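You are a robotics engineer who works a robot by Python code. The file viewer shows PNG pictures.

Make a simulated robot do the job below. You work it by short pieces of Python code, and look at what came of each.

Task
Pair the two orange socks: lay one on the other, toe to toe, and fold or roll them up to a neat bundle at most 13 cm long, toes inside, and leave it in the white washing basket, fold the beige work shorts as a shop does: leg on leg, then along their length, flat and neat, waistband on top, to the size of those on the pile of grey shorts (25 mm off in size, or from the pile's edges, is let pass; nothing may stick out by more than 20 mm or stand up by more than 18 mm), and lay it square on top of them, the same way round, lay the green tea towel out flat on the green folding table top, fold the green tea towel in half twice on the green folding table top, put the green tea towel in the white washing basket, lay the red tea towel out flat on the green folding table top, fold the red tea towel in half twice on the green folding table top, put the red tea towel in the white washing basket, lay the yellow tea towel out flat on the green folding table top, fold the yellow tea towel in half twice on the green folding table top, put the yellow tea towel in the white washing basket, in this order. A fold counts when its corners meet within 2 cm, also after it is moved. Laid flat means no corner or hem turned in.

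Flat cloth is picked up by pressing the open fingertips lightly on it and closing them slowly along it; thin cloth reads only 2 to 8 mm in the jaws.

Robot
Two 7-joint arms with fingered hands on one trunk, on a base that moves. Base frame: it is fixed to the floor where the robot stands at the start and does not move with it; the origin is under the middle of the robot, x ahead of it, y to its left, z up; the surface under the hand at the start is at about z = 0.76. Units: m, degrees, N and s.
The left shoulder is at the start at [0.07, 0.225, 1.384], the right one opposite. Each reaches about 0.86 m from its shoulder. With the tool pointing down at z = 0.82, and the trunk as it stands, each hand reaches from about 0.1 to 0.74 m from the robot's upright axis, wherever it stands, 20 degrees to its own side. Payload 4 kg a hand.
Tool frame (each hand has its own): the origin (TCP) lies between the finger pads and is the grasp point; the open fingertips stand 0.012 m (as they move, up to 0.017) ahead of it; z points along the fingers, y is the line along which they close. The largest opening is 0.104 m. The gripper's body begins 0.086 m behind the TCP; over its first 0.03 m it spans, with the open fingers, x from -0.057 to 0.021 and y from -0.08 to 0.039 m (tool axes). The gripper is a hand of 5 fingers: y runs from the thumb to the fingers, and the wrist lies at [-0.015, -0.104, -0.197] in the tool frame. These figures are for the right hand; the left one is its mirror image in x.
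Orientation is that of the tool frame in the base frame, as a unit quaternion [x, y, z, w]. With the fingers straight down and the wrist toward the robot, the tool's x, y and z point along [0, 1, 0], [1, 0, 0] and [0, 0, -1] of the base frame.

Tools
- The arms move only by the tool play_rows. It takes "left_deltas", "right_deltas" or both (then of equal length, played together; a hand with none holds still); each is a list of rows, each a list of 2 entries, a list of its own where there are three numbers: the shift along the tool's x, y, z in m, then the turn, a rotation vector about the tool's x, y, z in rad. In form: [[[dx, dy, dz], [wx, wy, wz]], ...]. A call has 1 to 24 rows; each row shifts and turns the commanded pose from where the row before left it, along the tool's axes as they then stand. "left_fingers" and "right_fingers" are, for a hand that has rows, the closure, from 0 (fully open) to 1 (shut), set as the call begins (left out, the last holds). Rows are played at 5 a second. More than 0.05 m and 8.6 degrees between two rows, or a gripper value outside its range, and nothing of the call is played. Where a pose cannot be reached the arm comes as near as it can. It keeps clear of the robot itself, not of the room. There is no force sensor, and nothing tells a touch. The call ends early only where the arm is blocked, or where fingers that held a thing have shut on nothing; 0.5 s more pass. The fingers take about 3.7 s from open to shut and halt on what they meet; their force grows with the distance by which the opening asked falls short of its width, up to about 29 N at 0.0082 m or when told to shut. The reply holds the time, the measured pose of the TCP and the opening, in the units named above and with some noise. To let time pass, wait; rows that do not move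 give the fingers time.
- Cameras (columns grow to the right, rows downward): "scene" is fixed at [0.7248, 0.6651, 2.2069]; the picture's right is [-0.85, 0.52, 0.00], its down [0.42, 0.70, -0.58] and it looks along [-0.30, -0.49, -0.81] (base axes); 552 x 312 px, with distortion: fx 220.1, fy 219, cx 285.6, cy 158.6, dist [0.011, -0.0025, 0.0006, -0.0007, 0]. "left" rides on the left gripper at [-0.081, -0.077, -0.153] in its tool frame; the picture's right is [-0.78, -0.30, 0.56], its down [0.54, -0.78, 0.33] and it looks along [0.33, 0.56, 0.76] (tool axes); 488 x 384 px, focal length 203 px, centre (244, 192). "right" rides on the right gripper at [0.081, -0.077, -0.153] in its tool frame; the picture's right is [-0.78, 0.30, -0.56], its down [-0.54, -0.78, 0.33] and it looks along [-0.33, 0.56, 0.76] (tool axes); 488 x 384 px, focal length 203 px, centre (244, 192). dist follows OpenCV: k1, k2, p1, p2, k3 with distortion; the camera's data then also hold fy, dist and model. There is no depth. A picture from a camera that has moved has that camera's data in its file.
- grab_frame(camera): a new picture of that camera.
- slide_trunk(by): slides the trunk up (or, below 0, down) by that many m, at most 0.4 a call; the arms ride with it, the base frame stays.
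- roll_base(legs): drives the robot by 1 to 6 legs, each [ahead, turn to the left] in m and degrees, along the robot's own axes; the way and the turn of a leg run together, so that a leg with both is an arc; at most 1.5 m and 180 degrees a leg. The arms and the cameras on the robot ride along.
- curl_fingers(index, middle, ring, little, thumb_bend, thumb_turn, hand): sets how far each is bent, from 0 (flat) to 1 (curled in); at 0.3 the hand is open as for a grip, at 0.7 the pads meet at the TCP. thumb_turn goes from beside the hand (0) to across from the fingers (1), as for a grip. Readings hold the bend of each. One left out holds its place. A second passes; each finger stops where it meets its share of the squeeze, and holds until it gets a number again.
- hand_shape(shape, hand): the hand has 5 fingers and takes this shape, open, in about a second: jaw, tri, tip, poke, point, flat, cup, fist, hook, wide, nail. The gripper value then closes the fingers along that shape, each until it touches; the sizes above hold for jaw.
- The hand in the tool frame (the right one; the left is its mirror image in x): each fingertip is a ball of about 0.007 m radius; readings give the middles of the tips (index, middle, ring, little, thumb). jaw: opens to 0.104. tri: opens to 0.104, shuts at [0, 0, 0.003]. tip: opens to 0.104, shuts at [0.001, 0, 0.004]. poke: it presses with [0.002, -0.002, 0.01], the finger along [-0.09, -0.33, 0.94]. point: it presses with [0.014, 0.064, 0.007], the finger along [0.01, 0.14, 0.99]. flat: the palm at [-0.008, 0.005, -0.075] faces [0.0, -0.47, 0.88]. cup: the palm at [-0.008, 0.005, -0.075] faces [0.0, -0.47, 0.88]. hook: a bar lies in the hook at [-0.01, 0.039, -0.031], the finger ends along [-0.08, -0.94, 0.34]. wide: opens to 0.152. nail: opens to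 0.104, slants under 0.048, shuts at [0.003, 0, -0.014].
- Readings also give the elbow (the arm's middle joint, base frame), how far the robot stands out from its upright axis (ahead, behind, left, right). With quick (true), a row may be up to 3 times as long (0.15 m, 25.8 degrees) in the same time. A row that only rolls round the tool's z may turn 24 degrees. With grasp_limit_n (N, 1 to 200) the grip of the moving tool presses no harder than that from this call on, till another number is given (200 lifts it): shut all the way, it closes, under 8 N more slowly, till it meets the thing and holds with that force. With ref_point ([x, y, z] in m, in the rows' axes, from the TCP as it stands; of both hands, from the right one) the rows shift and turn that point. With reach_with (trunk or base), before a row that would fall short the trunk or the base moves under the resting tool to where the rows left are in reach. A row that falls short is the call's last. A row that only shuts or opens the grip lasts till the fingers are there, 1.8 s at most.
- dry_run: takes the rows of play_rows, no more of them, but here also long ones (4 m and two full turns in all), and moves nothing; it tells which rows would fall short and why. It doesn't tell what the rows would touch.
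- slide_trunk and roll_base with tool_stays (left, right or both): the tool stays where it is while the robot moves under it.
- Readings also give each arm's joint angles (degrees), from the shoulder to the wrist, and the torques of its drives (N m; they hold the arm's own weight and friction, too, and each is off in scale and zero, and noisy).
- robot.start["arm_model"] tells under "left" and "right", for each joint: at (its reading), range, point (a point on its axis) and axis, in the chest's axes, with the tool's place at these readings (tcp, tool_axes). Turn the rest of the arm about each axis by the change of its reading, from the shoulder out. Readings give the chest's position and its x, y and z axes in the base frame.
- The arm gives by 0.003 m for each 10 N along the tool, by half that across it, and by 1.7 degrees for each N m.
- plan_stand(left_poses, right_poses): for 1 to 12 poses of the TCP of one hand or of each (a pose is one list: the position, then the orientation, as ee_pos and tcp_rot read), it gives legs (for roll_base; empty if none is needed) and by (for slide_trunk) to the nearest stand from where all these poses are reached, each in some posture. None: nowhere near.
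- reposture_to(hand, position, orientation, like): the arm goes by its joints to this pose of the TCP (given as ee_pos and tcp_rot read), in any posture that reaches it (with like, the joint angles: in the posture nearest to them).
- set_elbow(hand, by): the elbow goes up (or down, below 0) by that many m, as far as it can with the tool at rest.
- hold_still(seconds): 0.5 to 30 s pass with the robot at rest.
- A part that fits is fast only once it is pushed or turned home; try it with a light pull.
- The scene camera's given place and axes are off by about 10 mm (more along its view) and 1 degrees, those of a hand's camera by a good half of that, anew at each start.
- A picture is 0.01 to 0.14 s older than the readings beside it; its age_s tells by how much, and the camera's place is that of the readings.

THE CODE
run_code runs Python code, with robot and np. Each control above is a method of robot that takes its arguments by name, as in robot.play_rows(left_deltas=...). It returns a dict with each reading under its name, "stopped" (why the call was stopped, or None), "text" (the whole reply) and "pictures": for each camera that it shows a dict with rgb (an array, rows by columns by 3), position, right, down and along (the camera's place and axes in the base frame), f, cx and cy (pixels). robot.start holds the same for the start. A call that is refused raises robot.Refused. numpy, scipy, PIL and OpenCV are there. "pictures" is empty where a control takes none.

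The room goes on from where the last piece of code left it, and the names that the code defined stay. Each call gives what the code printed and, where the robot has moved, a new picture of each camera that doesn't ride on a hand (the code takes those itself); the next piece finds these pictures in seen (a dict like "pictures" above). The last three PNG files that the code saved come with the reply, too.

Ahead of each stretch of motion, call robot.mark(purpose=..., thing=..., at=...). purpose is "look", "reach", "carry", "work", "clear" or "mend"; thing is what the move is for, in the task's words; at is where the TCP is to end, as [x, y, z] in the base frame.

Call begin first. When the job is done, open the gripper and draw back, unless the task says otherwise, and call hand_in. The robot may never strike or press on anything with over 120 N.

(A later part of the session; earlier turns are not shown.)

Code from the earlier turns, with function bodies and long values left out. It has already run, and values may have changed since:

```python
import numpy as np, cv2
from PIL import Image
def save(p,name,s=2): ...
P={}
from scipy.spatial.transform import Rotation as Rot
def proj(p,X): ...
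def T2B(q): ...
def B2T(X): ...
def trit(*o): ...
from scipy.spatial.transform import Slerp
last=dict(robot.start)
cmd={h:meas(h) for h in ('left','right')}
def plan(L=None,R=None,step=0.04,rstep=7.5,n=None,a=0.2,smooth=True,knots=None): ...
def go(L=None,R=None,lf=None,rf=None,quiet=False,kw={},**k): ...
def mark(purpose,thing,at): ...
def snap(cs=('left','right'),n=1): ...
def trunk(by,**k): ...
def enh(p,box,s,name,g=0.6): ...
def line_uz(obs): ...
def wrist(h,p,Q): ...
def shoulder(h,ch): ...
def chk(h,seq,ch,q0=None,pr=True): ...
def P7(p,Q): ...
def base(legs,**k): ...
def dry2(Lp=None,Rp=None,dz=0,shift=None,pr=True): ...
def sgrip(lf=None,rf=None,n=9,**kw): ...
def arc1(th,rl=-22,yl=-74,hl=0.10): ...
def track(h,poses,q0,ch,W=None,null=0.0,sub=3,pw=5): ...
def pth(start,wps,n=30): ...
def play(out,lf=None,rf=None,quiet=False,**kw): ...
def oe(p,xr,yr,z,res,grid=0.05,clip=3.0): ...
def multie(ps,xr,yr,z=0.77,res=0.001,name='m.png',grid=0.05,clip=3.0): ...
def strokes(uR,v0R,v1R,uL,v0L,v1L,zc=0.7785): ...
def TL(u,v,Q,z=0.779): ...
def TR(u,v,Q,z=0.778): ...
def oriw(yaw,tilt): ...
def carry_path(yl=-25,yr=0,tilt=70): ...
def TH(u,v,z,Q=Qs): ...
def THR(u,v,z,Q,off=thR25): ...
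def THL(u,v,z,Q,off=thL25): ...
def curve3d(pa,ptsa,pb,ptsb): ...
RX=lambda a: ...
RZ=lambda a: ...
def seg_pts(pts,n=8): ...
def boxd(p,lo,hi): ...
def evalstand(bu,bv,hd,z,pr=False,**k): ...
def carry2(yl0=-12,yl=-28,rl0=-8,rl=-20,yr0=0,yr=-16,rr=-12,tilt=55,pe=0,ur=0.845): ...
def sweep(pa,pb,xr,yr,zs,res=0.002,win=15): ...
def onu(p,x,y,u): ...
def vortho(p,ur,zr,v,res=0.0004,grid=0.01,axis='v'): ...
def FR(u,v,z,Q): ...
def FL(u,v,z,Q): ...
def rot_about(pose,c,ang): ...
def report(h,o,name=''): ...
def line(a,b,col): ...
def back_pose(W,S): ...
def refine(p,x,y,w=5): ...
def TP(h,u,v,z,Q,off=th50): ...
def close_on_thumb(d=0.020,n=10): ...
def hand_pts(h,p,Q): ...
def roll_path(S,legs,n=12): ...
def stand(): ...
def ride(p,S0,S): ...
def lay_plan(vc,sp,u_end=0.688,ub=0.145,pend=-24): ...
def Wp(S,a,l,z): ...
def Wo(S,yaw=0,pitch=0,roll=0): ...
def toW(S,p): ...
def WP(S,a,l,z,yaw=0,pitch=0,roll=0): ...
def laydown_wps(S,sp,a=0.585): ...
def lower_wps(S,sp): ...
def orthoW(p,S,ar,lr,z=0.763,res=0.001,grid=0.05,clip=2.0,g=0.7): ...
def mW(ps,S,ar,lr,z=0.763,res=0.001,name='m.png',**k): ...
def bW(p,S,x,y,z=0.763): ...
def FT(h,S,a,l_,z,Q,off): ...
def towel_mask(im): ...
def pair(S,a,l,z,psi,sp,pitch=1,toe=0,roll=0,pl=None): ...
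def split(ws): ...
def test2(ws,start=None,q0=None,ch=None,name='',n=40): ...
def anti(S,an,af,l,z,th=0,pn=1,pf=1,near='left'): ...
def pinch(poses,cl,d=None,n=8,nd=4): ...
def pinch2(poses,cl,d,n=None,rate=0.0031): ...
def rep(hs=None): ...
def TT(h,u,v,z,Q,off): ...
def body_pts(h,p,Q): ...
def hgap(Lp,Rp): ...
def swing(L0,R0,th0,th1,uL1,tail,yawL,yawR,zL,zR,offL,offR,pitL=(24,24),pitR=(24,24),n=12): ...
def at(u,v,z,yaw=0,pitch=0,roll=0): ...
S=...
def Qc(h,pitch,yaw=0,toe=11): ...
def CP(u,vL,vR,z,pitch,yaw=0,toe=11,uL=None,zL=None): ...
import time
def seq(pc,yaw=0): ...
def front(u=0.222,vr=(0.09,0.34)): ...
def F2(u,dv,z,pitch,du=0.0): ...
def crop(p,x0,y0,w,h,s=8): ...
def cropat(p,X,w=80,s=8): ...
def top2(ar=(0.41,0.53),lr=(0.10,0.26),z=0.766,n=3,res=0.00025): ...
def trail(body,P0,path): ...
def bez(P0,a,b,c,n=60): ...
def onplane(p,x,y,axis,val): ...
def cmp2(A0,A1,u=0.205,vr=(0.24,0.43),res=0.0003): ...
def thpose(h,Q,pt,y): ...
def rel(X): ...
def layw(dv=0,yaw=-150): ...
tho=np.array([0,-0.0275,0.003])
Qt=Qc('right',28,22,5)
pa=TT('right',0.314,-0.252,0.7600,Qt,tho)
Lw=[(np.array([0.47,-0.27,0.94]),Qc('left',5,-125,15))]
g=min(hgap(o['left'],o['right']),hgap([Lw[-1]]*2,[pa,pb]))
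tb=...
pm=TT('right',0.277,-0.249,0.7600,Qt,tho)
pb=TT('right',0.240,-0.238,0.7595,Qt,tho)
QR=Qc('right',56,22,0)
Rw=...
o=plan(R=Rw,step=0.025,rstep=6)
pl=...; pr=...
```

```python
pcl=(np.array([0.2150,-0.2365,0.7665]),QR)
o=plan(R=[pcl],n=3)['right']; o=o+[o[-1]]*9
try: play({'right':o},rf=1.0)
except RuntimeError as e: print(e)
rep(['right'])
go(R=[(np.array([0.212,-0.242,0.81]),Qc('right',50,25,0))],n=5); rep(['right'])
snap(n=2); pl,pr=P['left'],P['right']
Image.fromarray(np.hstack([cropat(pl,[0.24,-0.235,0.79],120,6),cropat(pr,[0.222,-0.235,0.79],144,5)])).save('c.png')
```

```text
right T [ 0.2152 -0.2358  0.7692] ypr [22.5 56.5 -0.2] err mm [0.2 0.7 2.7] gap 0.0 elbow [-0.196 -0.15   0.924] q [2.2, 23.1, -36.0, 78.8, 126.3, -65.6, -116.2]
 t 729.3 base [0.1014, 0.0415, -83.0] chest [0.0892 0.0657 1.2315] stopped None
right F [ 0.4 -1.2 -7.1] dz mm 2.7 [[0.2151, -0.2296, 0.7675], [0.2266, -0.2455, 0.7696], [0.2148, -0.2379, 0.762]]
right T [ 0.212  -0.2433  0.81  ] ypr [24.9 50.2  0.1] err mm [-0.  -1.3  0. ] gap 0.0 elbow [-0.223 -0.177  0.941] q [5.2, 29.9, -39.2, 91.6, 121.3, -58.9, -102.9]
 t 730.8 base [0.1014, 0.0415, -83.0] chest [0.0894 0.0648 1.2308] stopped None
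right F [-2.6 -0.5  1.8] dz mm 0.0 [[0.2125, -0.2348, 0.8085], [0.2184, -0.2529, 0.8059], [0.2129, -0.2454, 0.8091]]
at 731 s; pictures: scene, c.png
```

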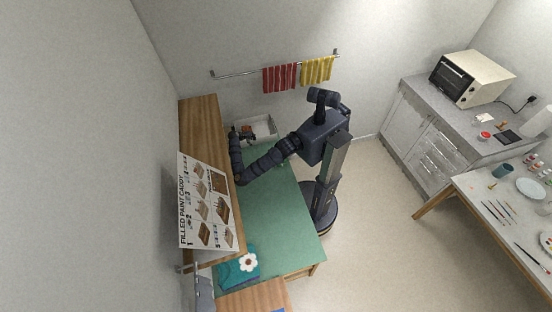

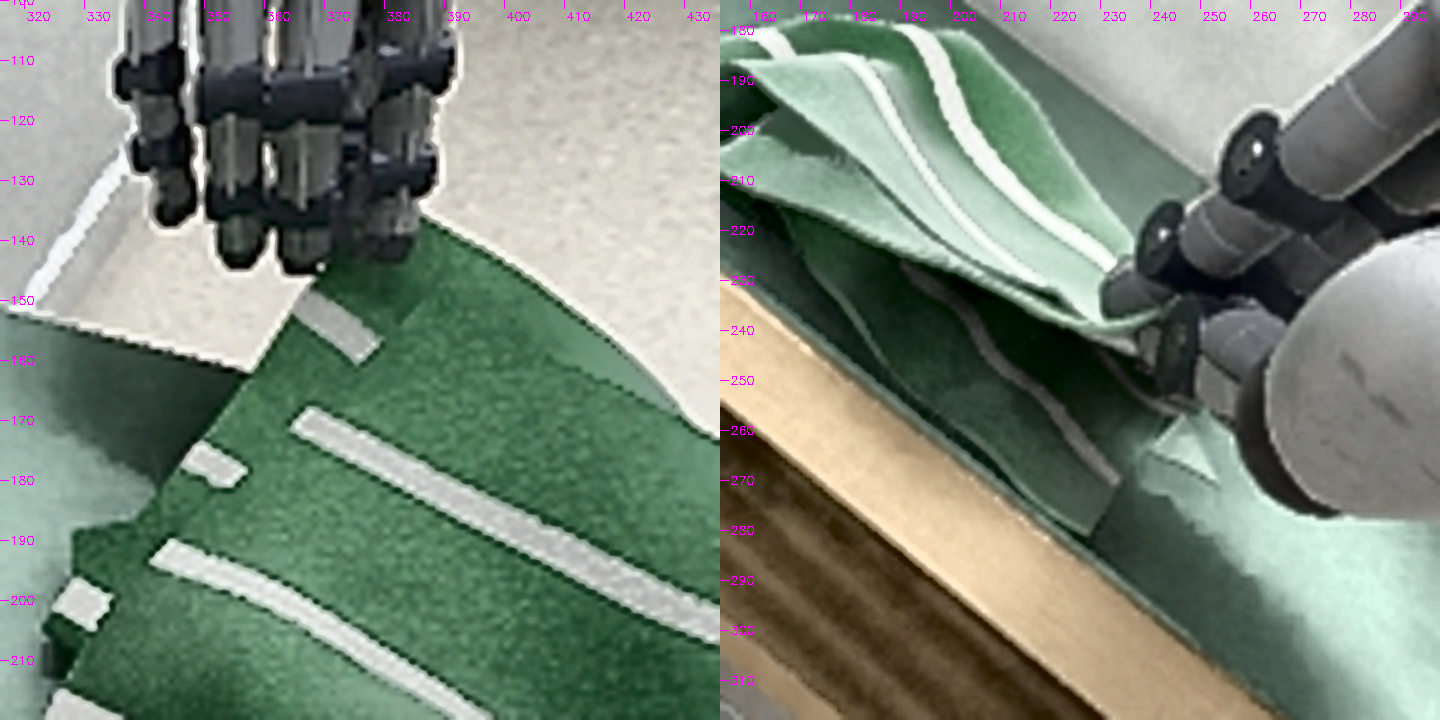

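```python
S_now=stand(); legsC=[[-0.215,68.7],[-0.27,0]]; SC=roll_path(S_now,legsC)[-1]; print(SC)
mark('mend','green tea towel',[0.06,-0.32,1.0])
Rw=[(np.array([0.20,-0.26,0.92]),Qc('right',40,25,0)),(np.array([0.14,-0.30,1.02]),Qc('right',32,22,0)),(np.array([0.065,-0.33,1.02]),Qc('right',30,18,0))]
Lw=[(np.array([0.44,-0.29,0.965]),Qc('left',68,-88,0))]
o=plan(Lw,Rw,step=0.025); g=hgap(o['left'],o['right']); print(len(o['left']),g)
if g>0.03 and dry2(o['left'],o['right']):
    play(o); snap(n=1); save(P['left'],'l.png',2); save(P['right'],'r.png',2)
```

```text
[-0.3475  0.18   -0.1308]
20 0.17880157517846795
   every row is in reach
left T [ 0.4394 -0.2905  0.9646] ypr [-87.6  67.9  -0.5] err mm [-0.6 -0.5 -0.4] gap 0.0396 elbow [0.305 0.208 0.926] q [-25.9, 4.4, 9.1, 121.7, 119.1, -25.5, -106.4]
right T [ 0.0645 -0.3313  1.0196] ypr [18.2 30.   0.1] err mm [-0.5 -1.3 -0.4] gap 0.0 elbow [-0.369 -0.233  1.125] q [12.7, 71.2, -21.3, 124.0, 128.3, -54.2, -66.6]
 t 735.2 base [0.1014, 0.0415, -83.0] chest [0.0891 0.0646 1.2306] stopped None
at 735 s; pictures: scene, l.png, r.png
```

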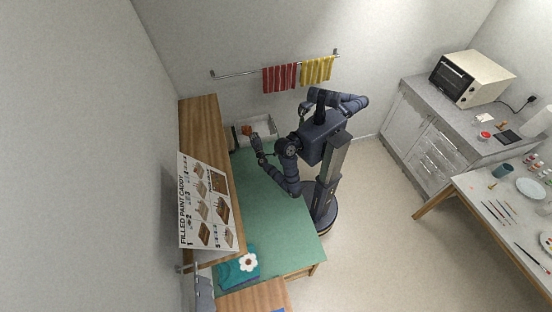

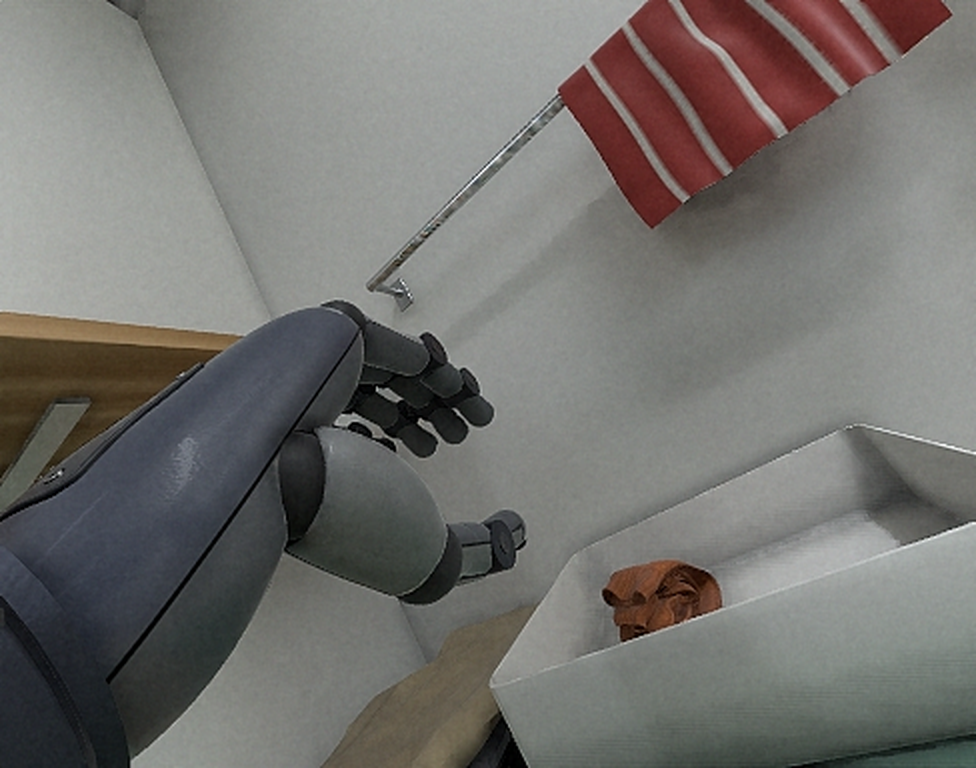

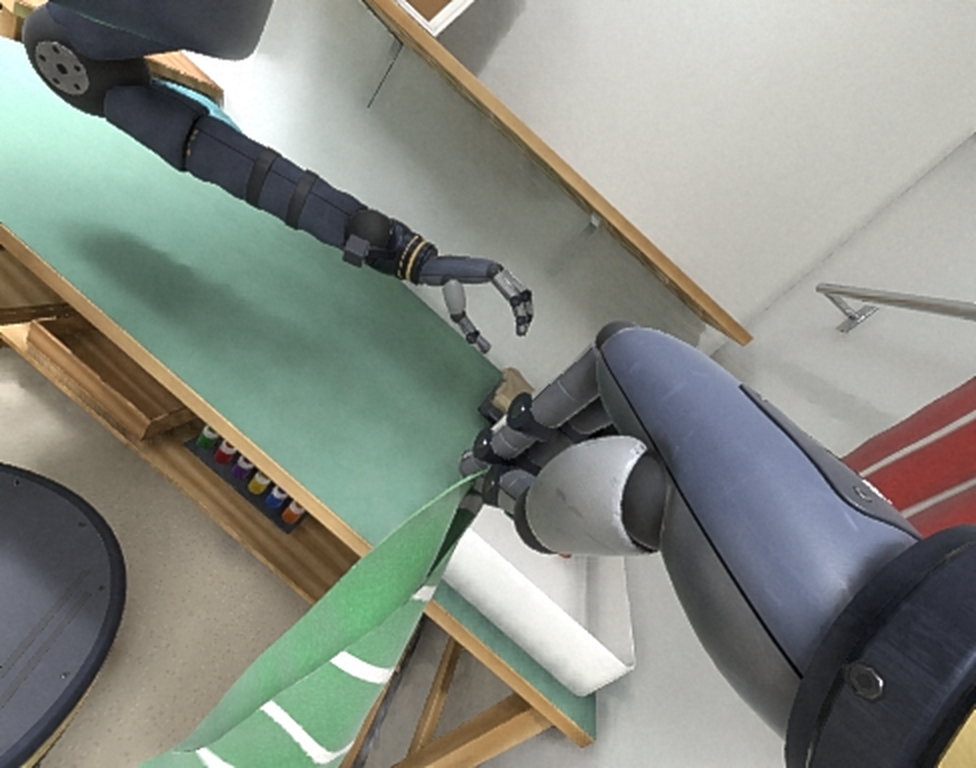

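```python
base(legsC)
time.sleep(1.5)
snap(('left','right','scene'),1); save(P['left'],'l.png',2); save(P['right'],'r.png',2)
Image.fromarray(crop(P['scene'],290,130,110,110,8)).save('c.png')
```

```text
left T [0.1077 0.3775 0.9644] ypr [-18.   67.8  -0.3] err mm [0. 0. 0.] gap 0.0396 elbow [-0.407  0.426  0.926] q [-25.9, 4.4, 9.1, 121.8, 118.9, -25.5, -106.2]
right T [0.0154 0.0118 1.0192] ypr [87.7 29.9  0.1] err mm [0. 0. 0.] gap 0.0 elbow [-0.228 -0.36   1.125] q [12.6, 71.3, -21.2, 123.9, 128.3, -54.2, -66.6]
 t 743.4 base [-0.2952, 0.2511, -13.4] chest [-0.3472  0.1734  1.2306] stopped None
base T [-0.3481  0.1704] 0.9000000000000004
at 745 s; pictures: scene, l.png, r.png, c.png
```

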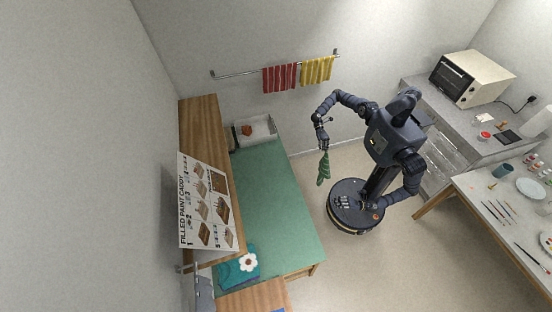

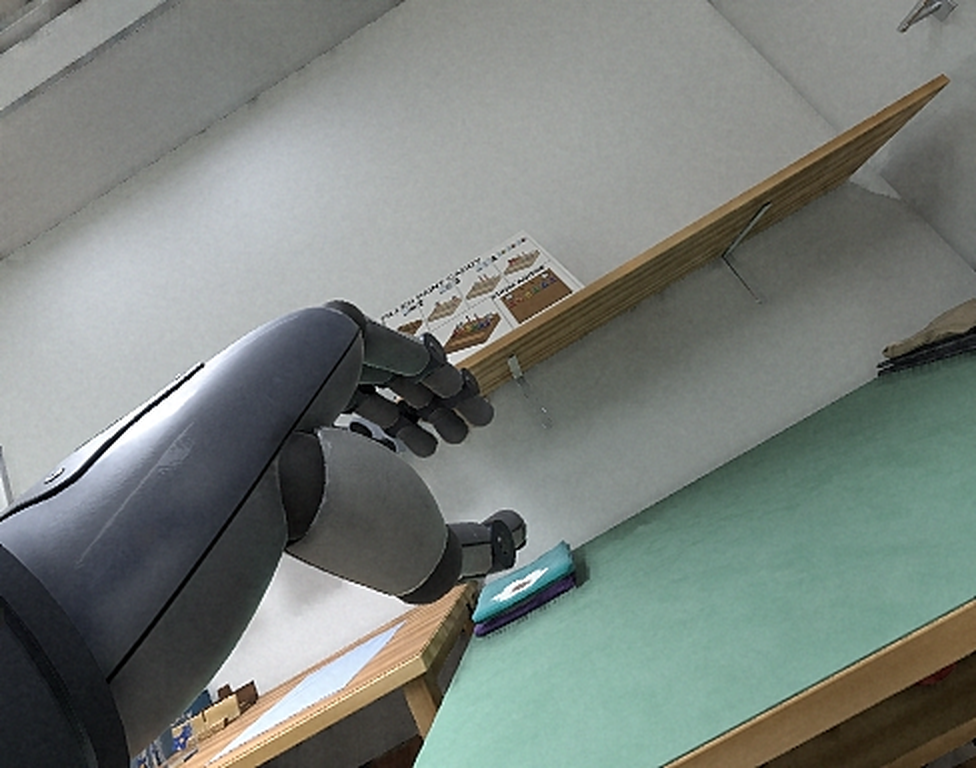

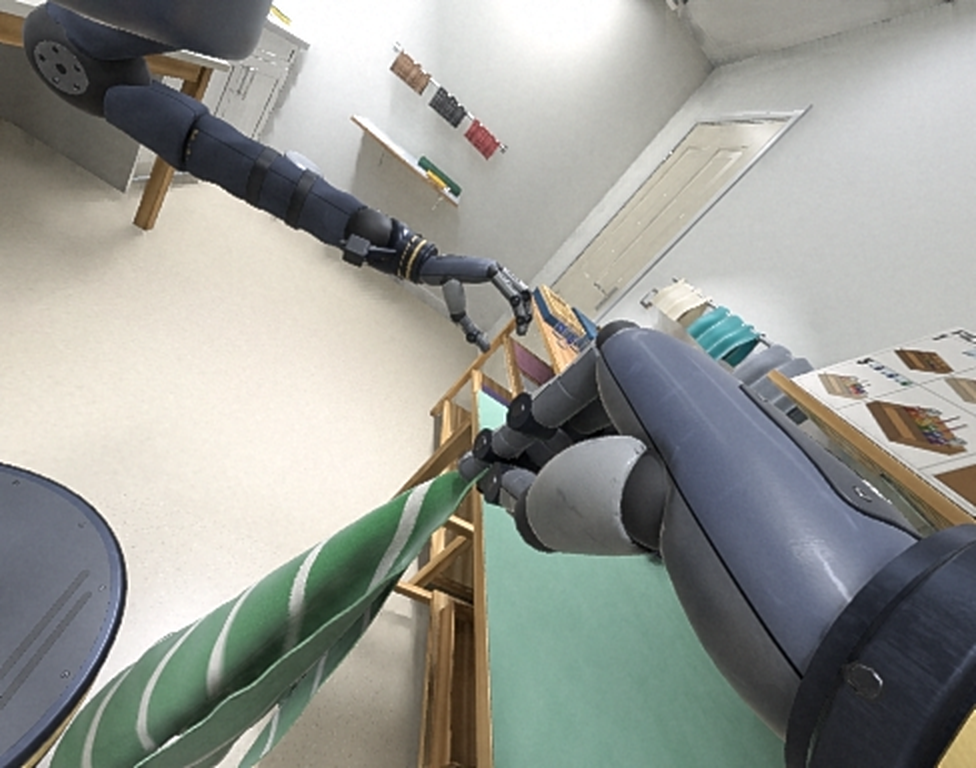

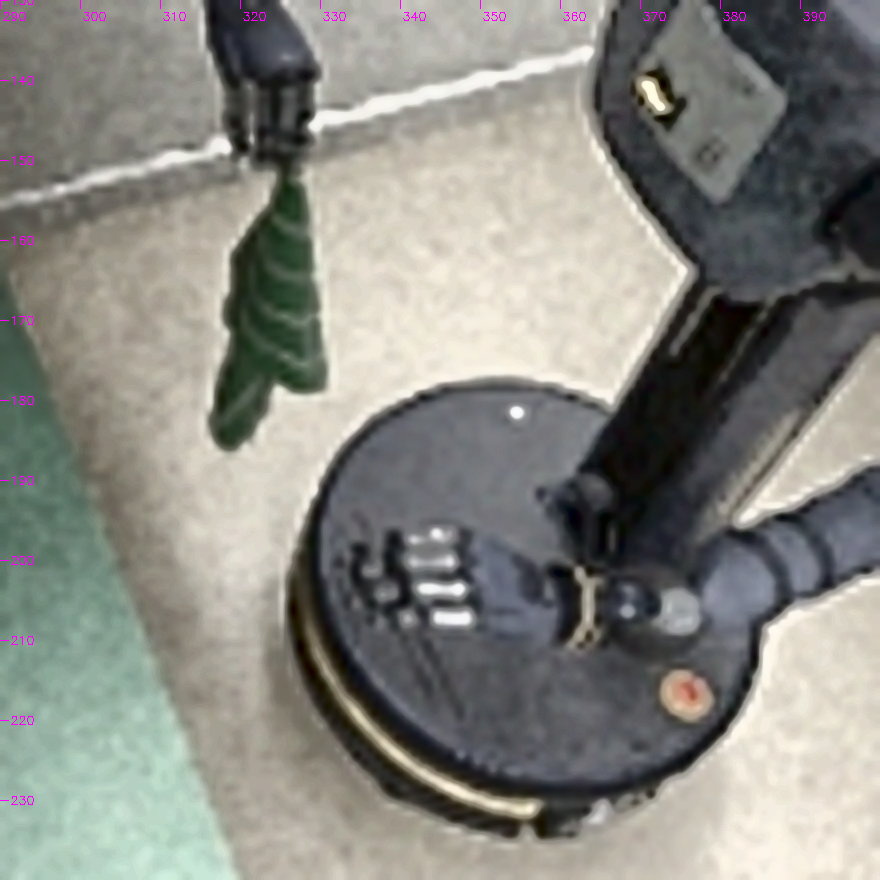

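```python
mark('mend','green tea towel',[0.05,0.12,0.92])
Rw=[(np.array([0.09,0.03,1.10]),Qc('right',35,45,0)),(np.array([0.15,0.07,1.18]),Qc('right',45,0,0))]
Lw=[(np.array([0.06,0.21,0.93]),Qc('left',55,-45,0))]
o=plan(Lw,Rw,step=0.02,rstep=6); g=hgap(o['left'],o['right']); print(len(o['left']),g)
if g>0.03 and dry2(o['left'],o['right']):
    play(o,lf=0.4); robot.hold_still(seconds=1.5); snap(('left','right','scene'),2); save(P['left'],'l.png',2); save(P['right'],'r.png',2)
    Image.fromarray(cropat(P['scene'],[0.15,0.07,0.95],80,10) if False else crop(P['scene'],270,130,90,90,9)).save('c.png')
```

```text
19 0.2020760446062316
   right hand would fall short: row 11, 12, 13, 14, 15, 16, 17, 18 (row 11: joint 4 at its end (1 is at the shoulder); short by 0.013 m and 6.0 degrees; another posture of the arm reaches the last pose; with reach_with the robot looks for a place from which the r
at 745 s; pictures: scene
```

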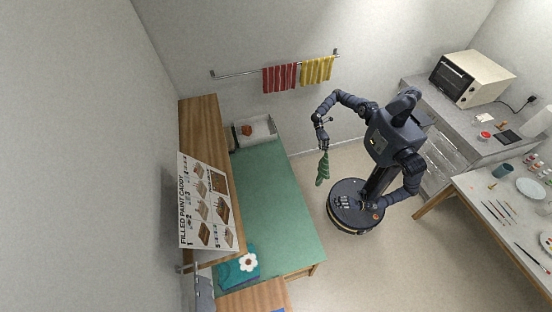

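```python
Rw=[(np.array([0.08,0.08,1.09]),Qc('right',24,48,0)),(np.array([0.13,0.15,1.08]),Qc('right',18,5,0))]
Lw=[(np.array([0.03,0.28,0.86]),Qc('left',55,-45,0))]
c0={h:cmd[h] for h in cmd}
for h in cmd: cmd[h]=(cmd[h][0]+[0,0,0.09],cmd[h][1])
o=plan(Lw,Rw,step=0.02,rstep=6); cmd.update(c0); g=hgap(o['left'],o['right']); print(len(o['left']),g)
if g>0.03 and dry2(o['left'],o['right'],dz=0.09):
    trunk(0.09); o=plan(Lw,Rw,step=0.02,rstep=6)
    play(o,lf=0.4); robot.hold_still(seconds=1.5); snap(('left','right','scene'),2); save(P['left'],'l.png',2); save(P['right'],'r.png',2)
    x,y=proj(P['scene'],T2B([0.13,0.15,0.9])); Image.fromarray(crop(P['scene'],int(x-45),int(y-45),90,90,9)).save('c.png')
```

```text
18 0.18909542111854807
   every row is in reach
left T [0.1072 0.3773 1.0538] ypr [-18.2  67.9  -0.3] err mm [0. 0. 0.] gap 0.0396 elbow [-0.407  0.426  1.017] q [-25.9, 4.3, 9.1, 121.6, 119.2, -25.6, -106.6]
right T [0.0153 0.0121 1.1086] ypr [87.7 30.   0. ] err mm [0. 0. 0.] gap 0.0 elbow [-0.228 -0.36   1.214] q [12.7, 71.1, -21.5, 123.9, 128.2, -54.1, -66.6]
 t 749.5 base [-0.2952, 0.2511, -13.4] chest [-0.3476  0.1732  1.321 ] stopped None
left T [0.0297 0.2805 0.8607] ypr [-44.9  55.1   0.2] err mm [-0.3  0.5  0.7] gap 0.062 elbow [-0.398  0.467  1.019] q [-24.6, 12.5, -4.5, 94.2, 126.2, -45.4, -123.4]
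right T [0.1291 0.1498 1.0808] ypr [ 4.9 18.2 -0.1] err mm [-0.9 -0.2  0.8] gap 0.0 elbow [-0.103 -0.114  1.046] q [29.7, 14.2, -50.8, 129.2, -9.0, -99.5, 47.0]
 t 753.6 base [-0.2952, 0.2511, -13.4] chest [-0.348   0.1736  1.3208] stopped None
at 756 s; pictures: scene, l.png, r.png, c.png
```

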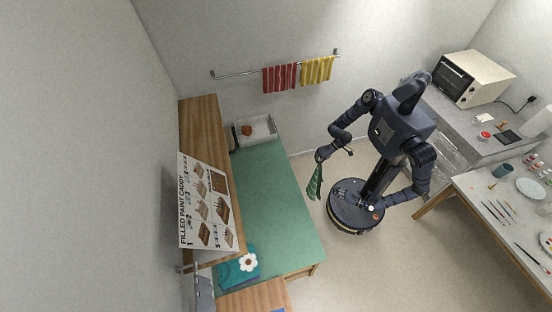

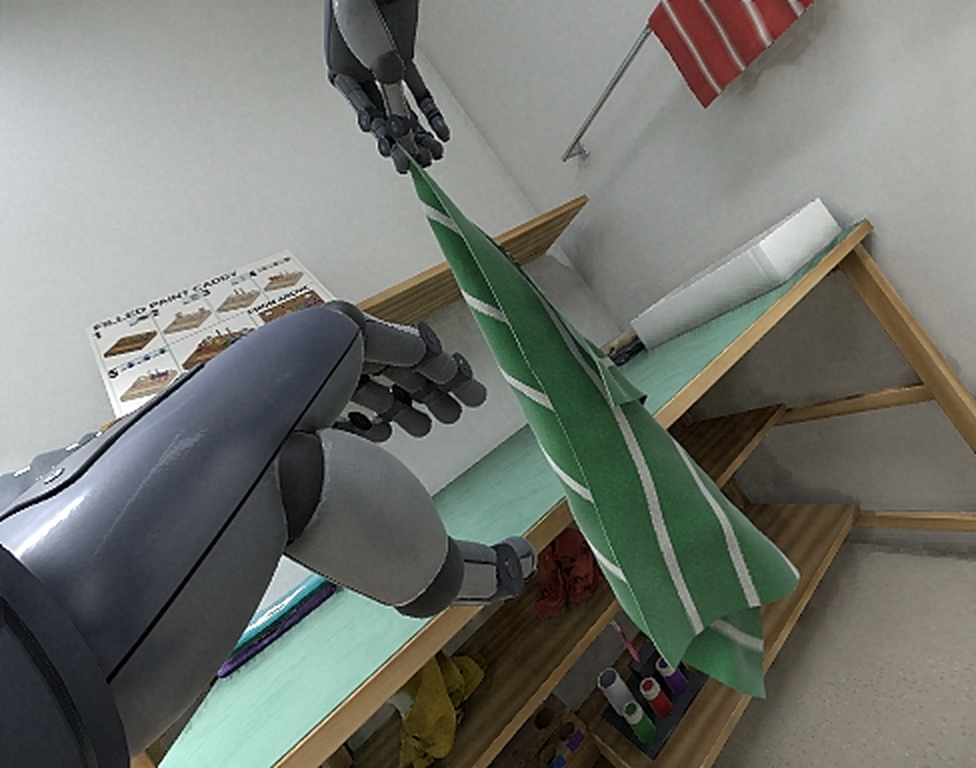

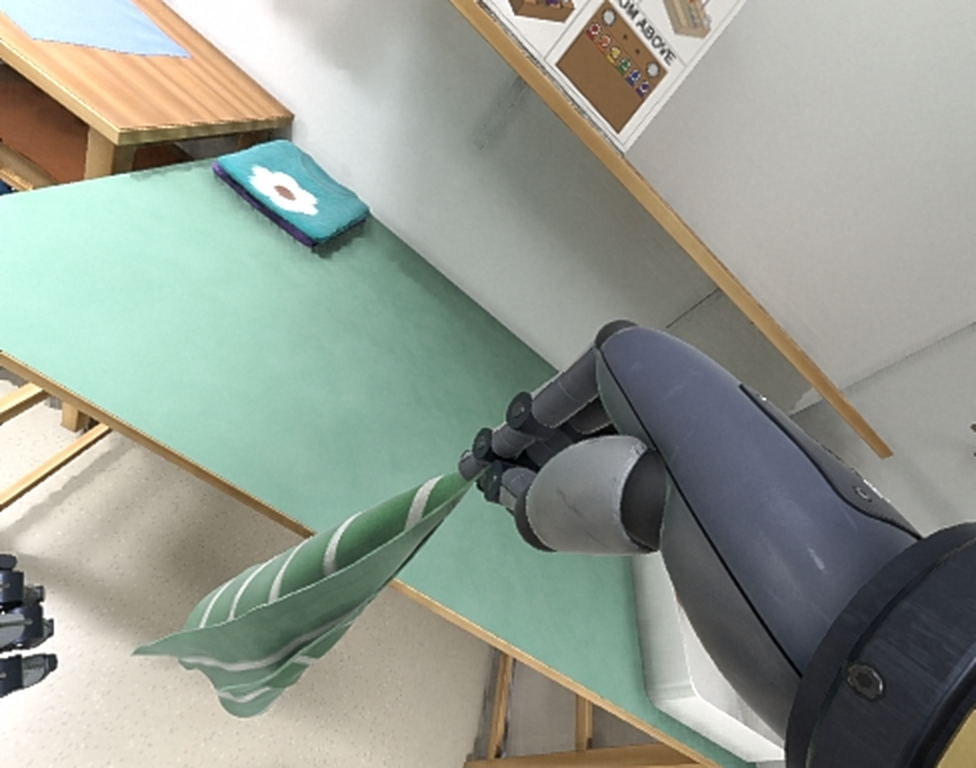

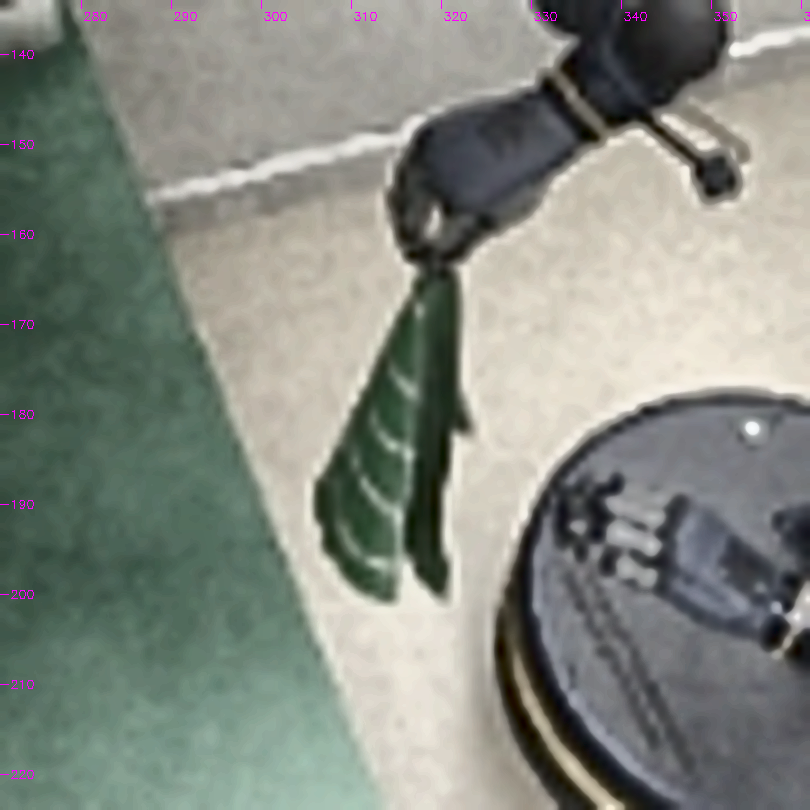

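```python
snap(('left',),1); a=P['left']['rgb'].astype(int); time.sleep(0.4); snap(('left',),1); b=P['left']['rgb'].astype(int); print((np.abs(a-b).max(2)>40).sum())
snap(('left','right','scene'),6); pl,pr,ps=P['left'],P['right'],P['scene']
Image.fromarray(np.hstack([crop(pl,235,105,110,120,8),crop(pr,90,250,120,120,8)])).save('c.png')
print(trit((pl,647/2,398/2),(ps,323.5,182)))
print(B2T(pl['position']),B2T(pr['position']))
```

```text
0
(array([0.0701, 0.149 , 0.8258]), [0.0001, 0.0001])
[-0.1381  0.334   0.8851] [0.0062 0.2228 1.2035]
at 756 s; pictures: c.png
```

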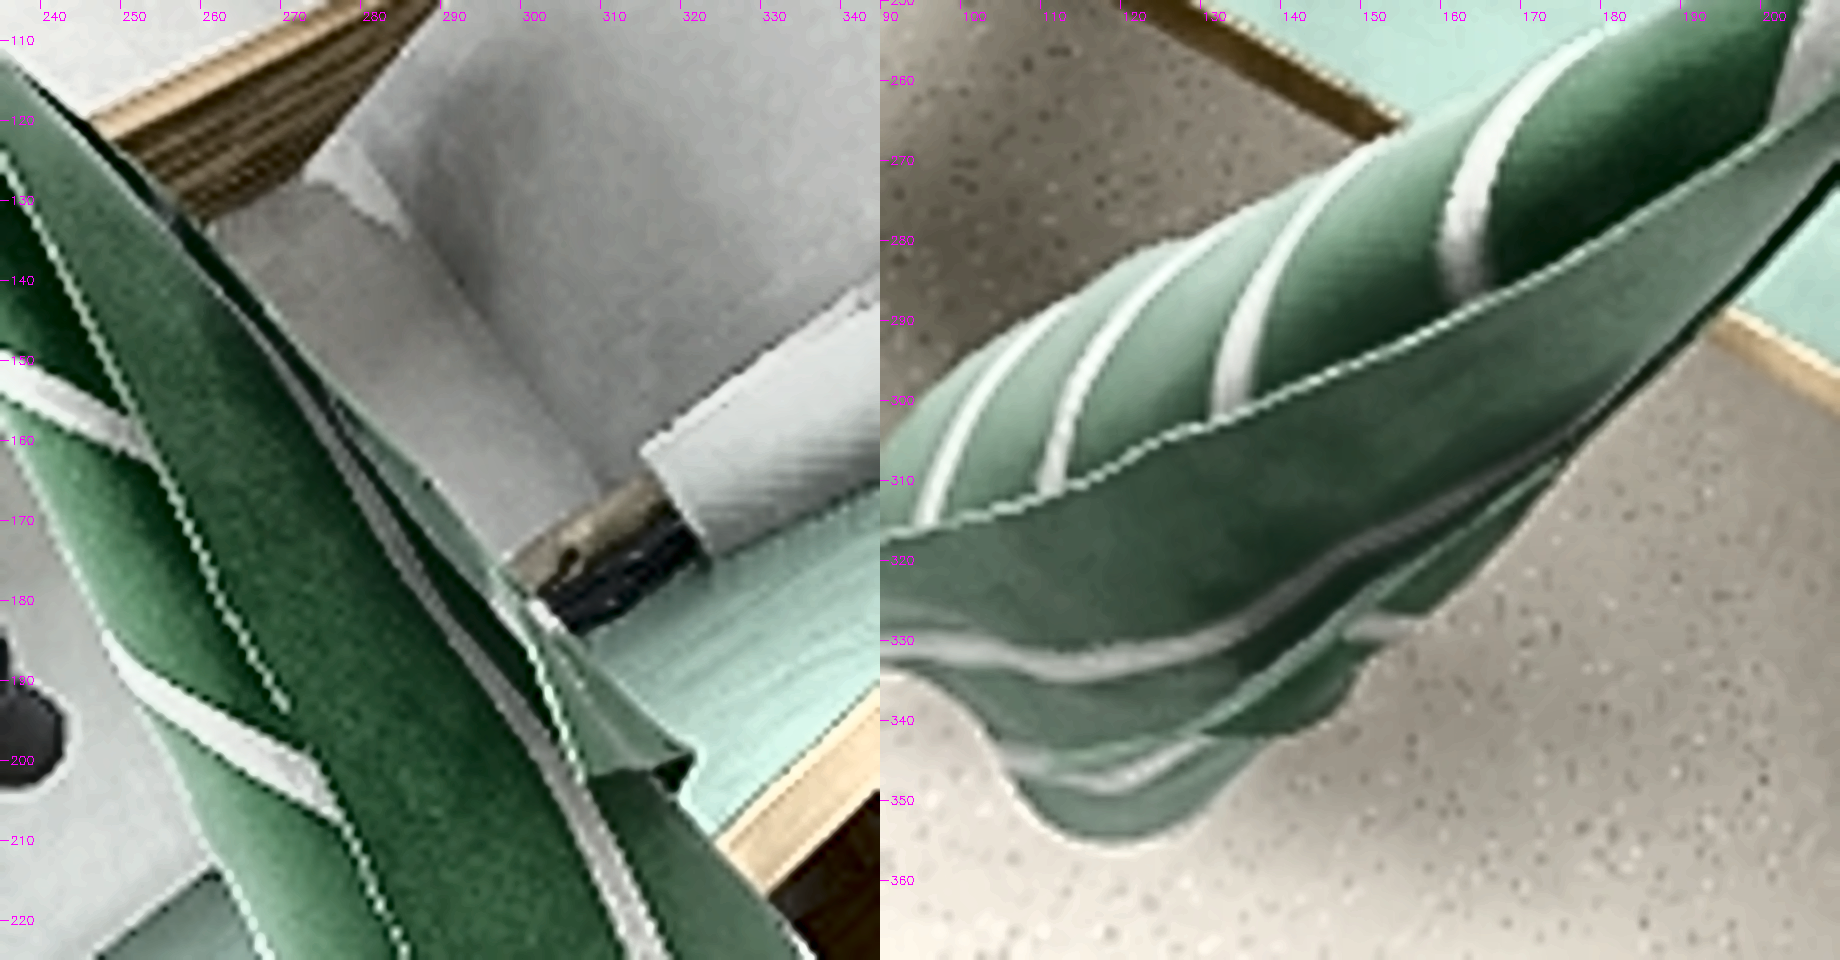

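```python
for nm,a,b in (('corner',(308,202),(130,342)),('bend',(322,199),(146,340)),('stripe@hem',(297,180.5),(148.5,329)),('stripe out',(305,184),(156,328.5)),('long corner',(337,334),(66.5,326.5))):
    print(nm,trit((pl,*a),(pr,*b)))
Image.fromarray(np.hstack([crop(pl,280,165,55,55,14),crop(pr,118,305,55,55,14)])).save('c.png')
```

```text
corner (array([0.0876, 0.1497, 0.831 ]), [0.007, 0.007])
bend (array([0.0971, 0.1236, 0.8192]), [0.0027, 0.0027])
stripe@hem (array([0.0992, 0.1393, 0.863 ]), [0.0035, 0.0035])
stripe out (array([0.1063, 0.1259, 0.8508]), [0.0027, 0.0027])
long corner (array([0.1008, 0.2265, 0.6773]), [0.0014, 0.0014])
at 756 s; pictures: c.png
```

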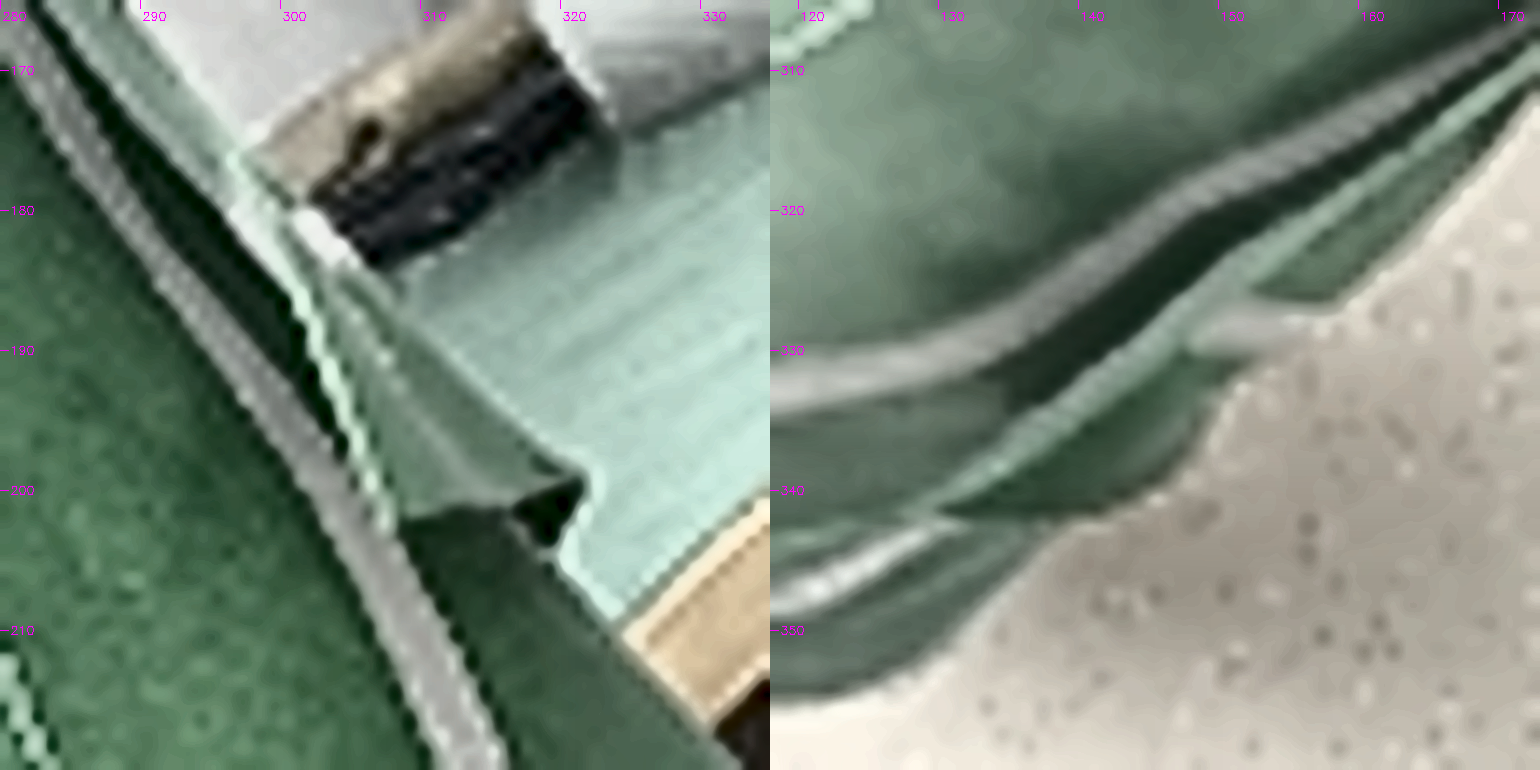

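```python
def hs(h,yaw,e):
    "handshake pose: fingers point along yaw, raised by e; index side up"
    z=np.array([np.cos(np.radians(e))*np.cos(np.radians(yaw)),np.cos(np.radians(e))*np.sin(np.radians(yaw)),np.sin(np.radians(e))])
    a=np.radians(yaw+(90 if h=='left' else -90)); y=np.array([np.cos(a),np.sin(a),0]); return np.c_[np.cross(y,z),y,z]
Qh=hs('left',-45,15); G=np.array([0.091,0.217,0.923])
Rw=[(np.array([0.13,0.23,1.16]),cmd['right'][1])]
Lw=[(np.array([-0.01,0.32,0.885]),(Slerp([0,1],Rot.from_matrix([cmd['left'][1],Qh]))(0.55)).as_matrix()),(G-Qh[:,2]*0.075,Qh)]
o=plan(Lw,Rw,step=0.012,rstep=6,a=0.35); g=hgap(o['left'],o['right']); print(len(o['left']),g)
if g>0.03 and dry2(o['left']+[(G,Qh)],o['right']+[o['right'][-1]]):
    play(o,lf=0.6); robot.hold_still(seconds=1.5); snap(('left','right'),4); pl,pr=P['left'],P['right']; save(pl,'l.png',2)
    Image.fromarray(np.hstack([cropat(pl,G,90,9),cropat(pr,G,90,9)])).save('c.png')
```

```text
26 0.19191912034809974
   left hand would fall short: row 24 (row 24: the arm would meet the robot's body; short by 0.078 m and 1.0 degrees; another posture of the arm reaches the last pose; with reach_with the robot looks for a place from which the rows are in reach)
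at 756 s; pictures: scene
```

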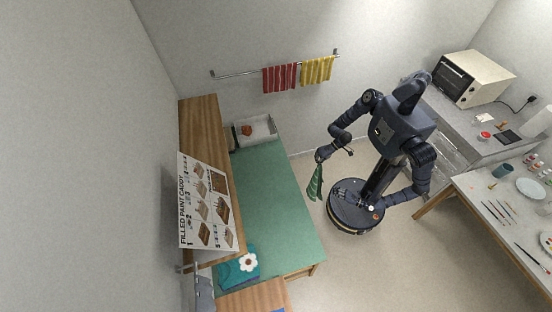

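```python
sh=np.array([0.015,0.06,0.0])
Qh=hs('left',-50,12); G=np.array([0.091,0.217,0.923])+sh
Rw=[(np.array([0.13,0.23,1.16])+sh,RZ(4)@cmd['right'][1])]
Lw=[(np.array([0.0,0.36,0.885]),(Slerp([0,1],Rot.from_matrix([cmd['left'][1],Qh]))(0.55)).as_matrix()),(G-Qh[:,2]*0.075,Qh)]
o=plan(Lw,Rw,step=0.014,rstep=6,a=0.35); g=hgap(o['left'],o['right']); print(len(o['left']),g)
if g>0.03 and dry2(o['left'][::2]+[o['left'][-1],(G,Qh)],o['right'][::2]+[o['right'][-1]]*2):
    play(o,lf=0.6); robot.hold_still(seconds=1.5); snap(('left','right'),4); pl,pr=P['left'],P['right']; save(pl,'l.png',2)
    Image.fromarray(np.hstack([cropat(pl,G,90,9),cropat(pr,G,90,9)])).save('c.png')
```

```text
26 0.19194353060667266
   every row is in reach
left T [0.0584 0.3331 0.9084] ypr [  39.9    0.3 -102.1] err mm [-0.4 -0.1  1. ] gap 0.0408 elbow [-0.406  0.39   1.016] q [-25.8, -1.6, 3.6, 87.7, 153.9, -41.5, -59.5]
right T [0.1447 0.2899 1.1602] ypr [ 8.9 18.1 -0.1] err mm [-0.3 -0.1  0.2] gap 0.0 elbow [ 0.013 -0.018  1.162] q [59.6, -1.8, -65.9, 110.0, 6.6, -107.5, 63.6]
 t 762.5 base [-0.2952, 0.2511, -13.4] chest [-0.3477  0.1736  1.3212] stopped None
at 765 s; pictures: scene, l.png, c.png
```

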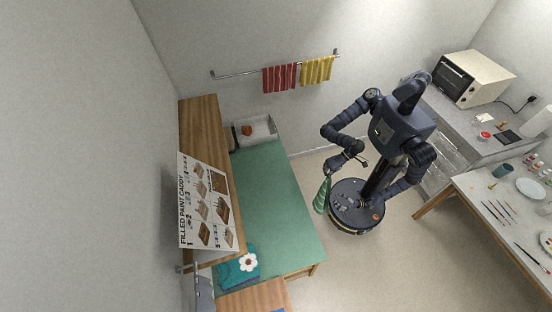

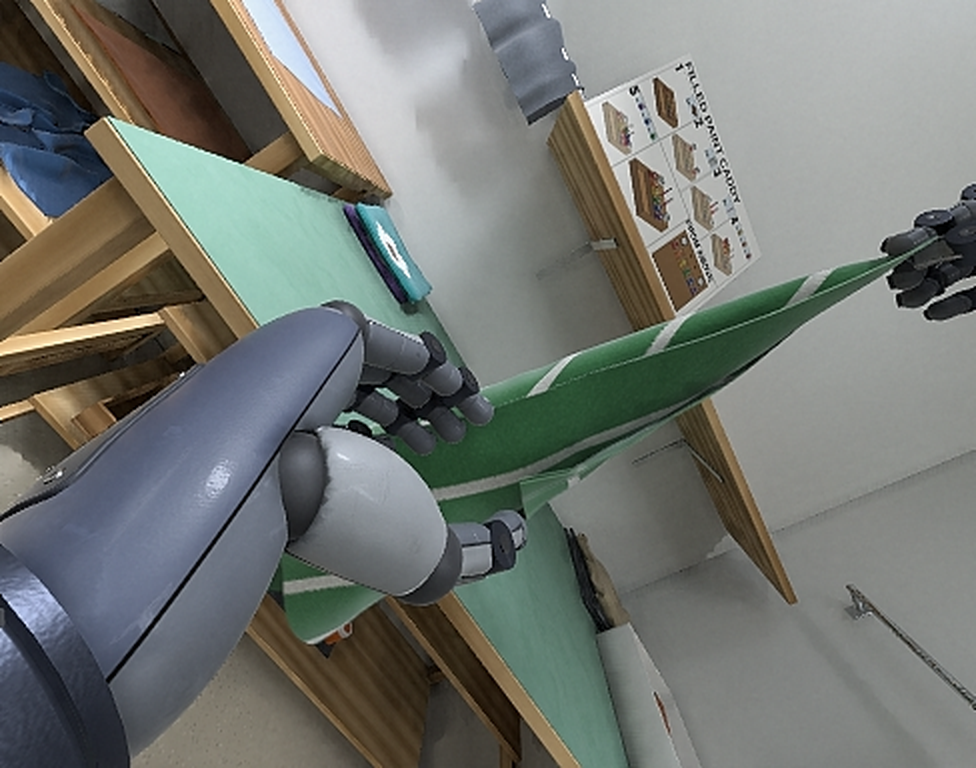

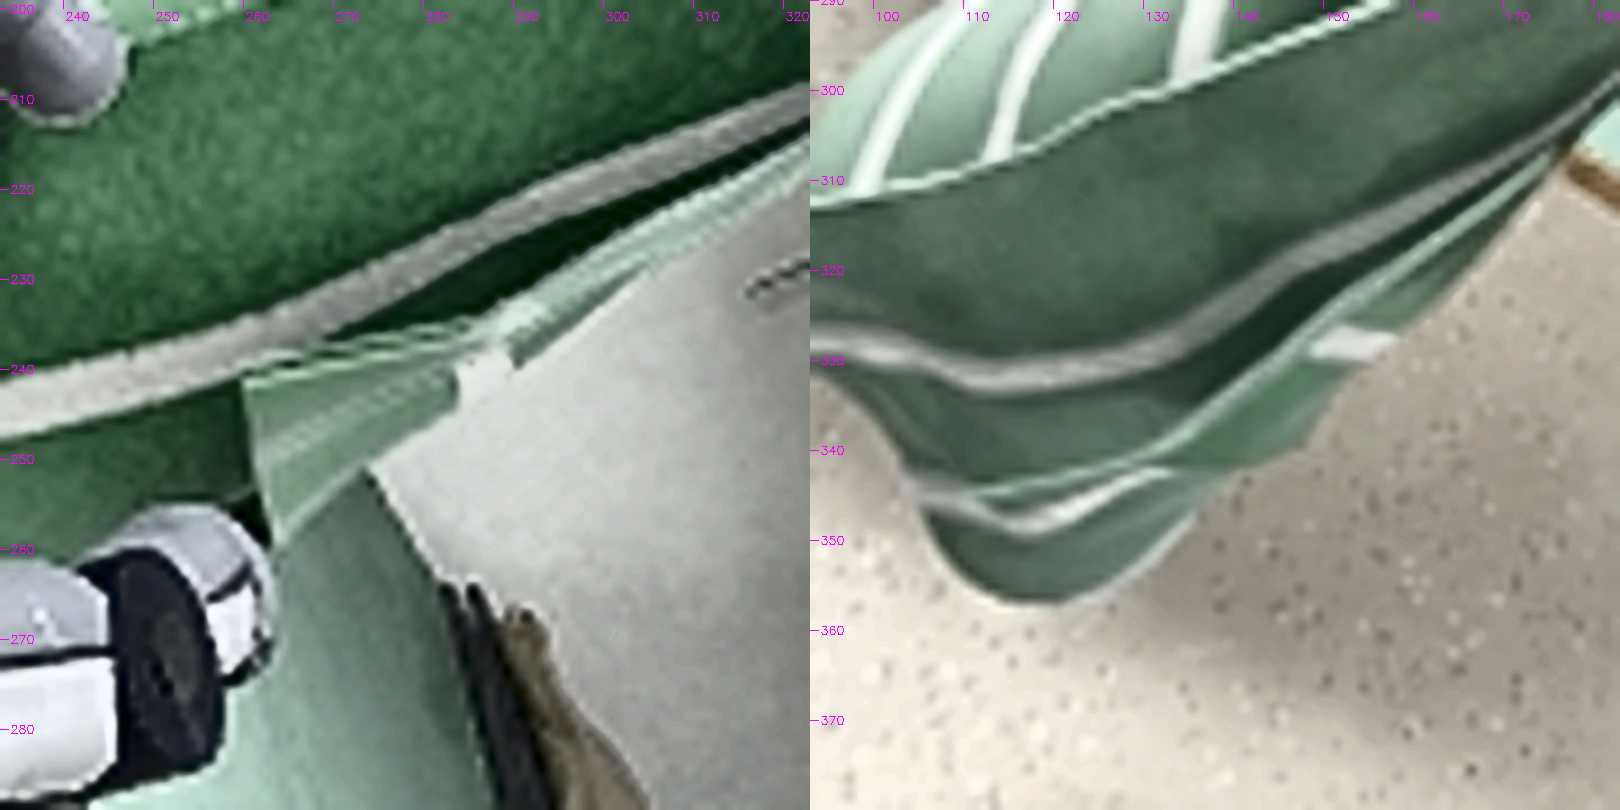

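```python
import inspect
print(trit((pl,260,241),(pr,131,341)))
print(trit((pl,264,259),(pr,148,339)))
print(trit((pl,289,234),(pr,149,328)))
print(G)
save(pl,'a.png',2); save(pr,'b.png',2)
```

```text
(array([0.1038, 0.2854, 0.9069]), [0.0066, 0.0066])
(array([0.1158, 0.2584, 0.8966]), [0.0024, 0.0024])
(array([0.1161, 0.2753, 0.9386]), [0.0022, 0.0022])
[0.106 0.277 0.923]
at 765 s; pictures: a.png, b.png
```

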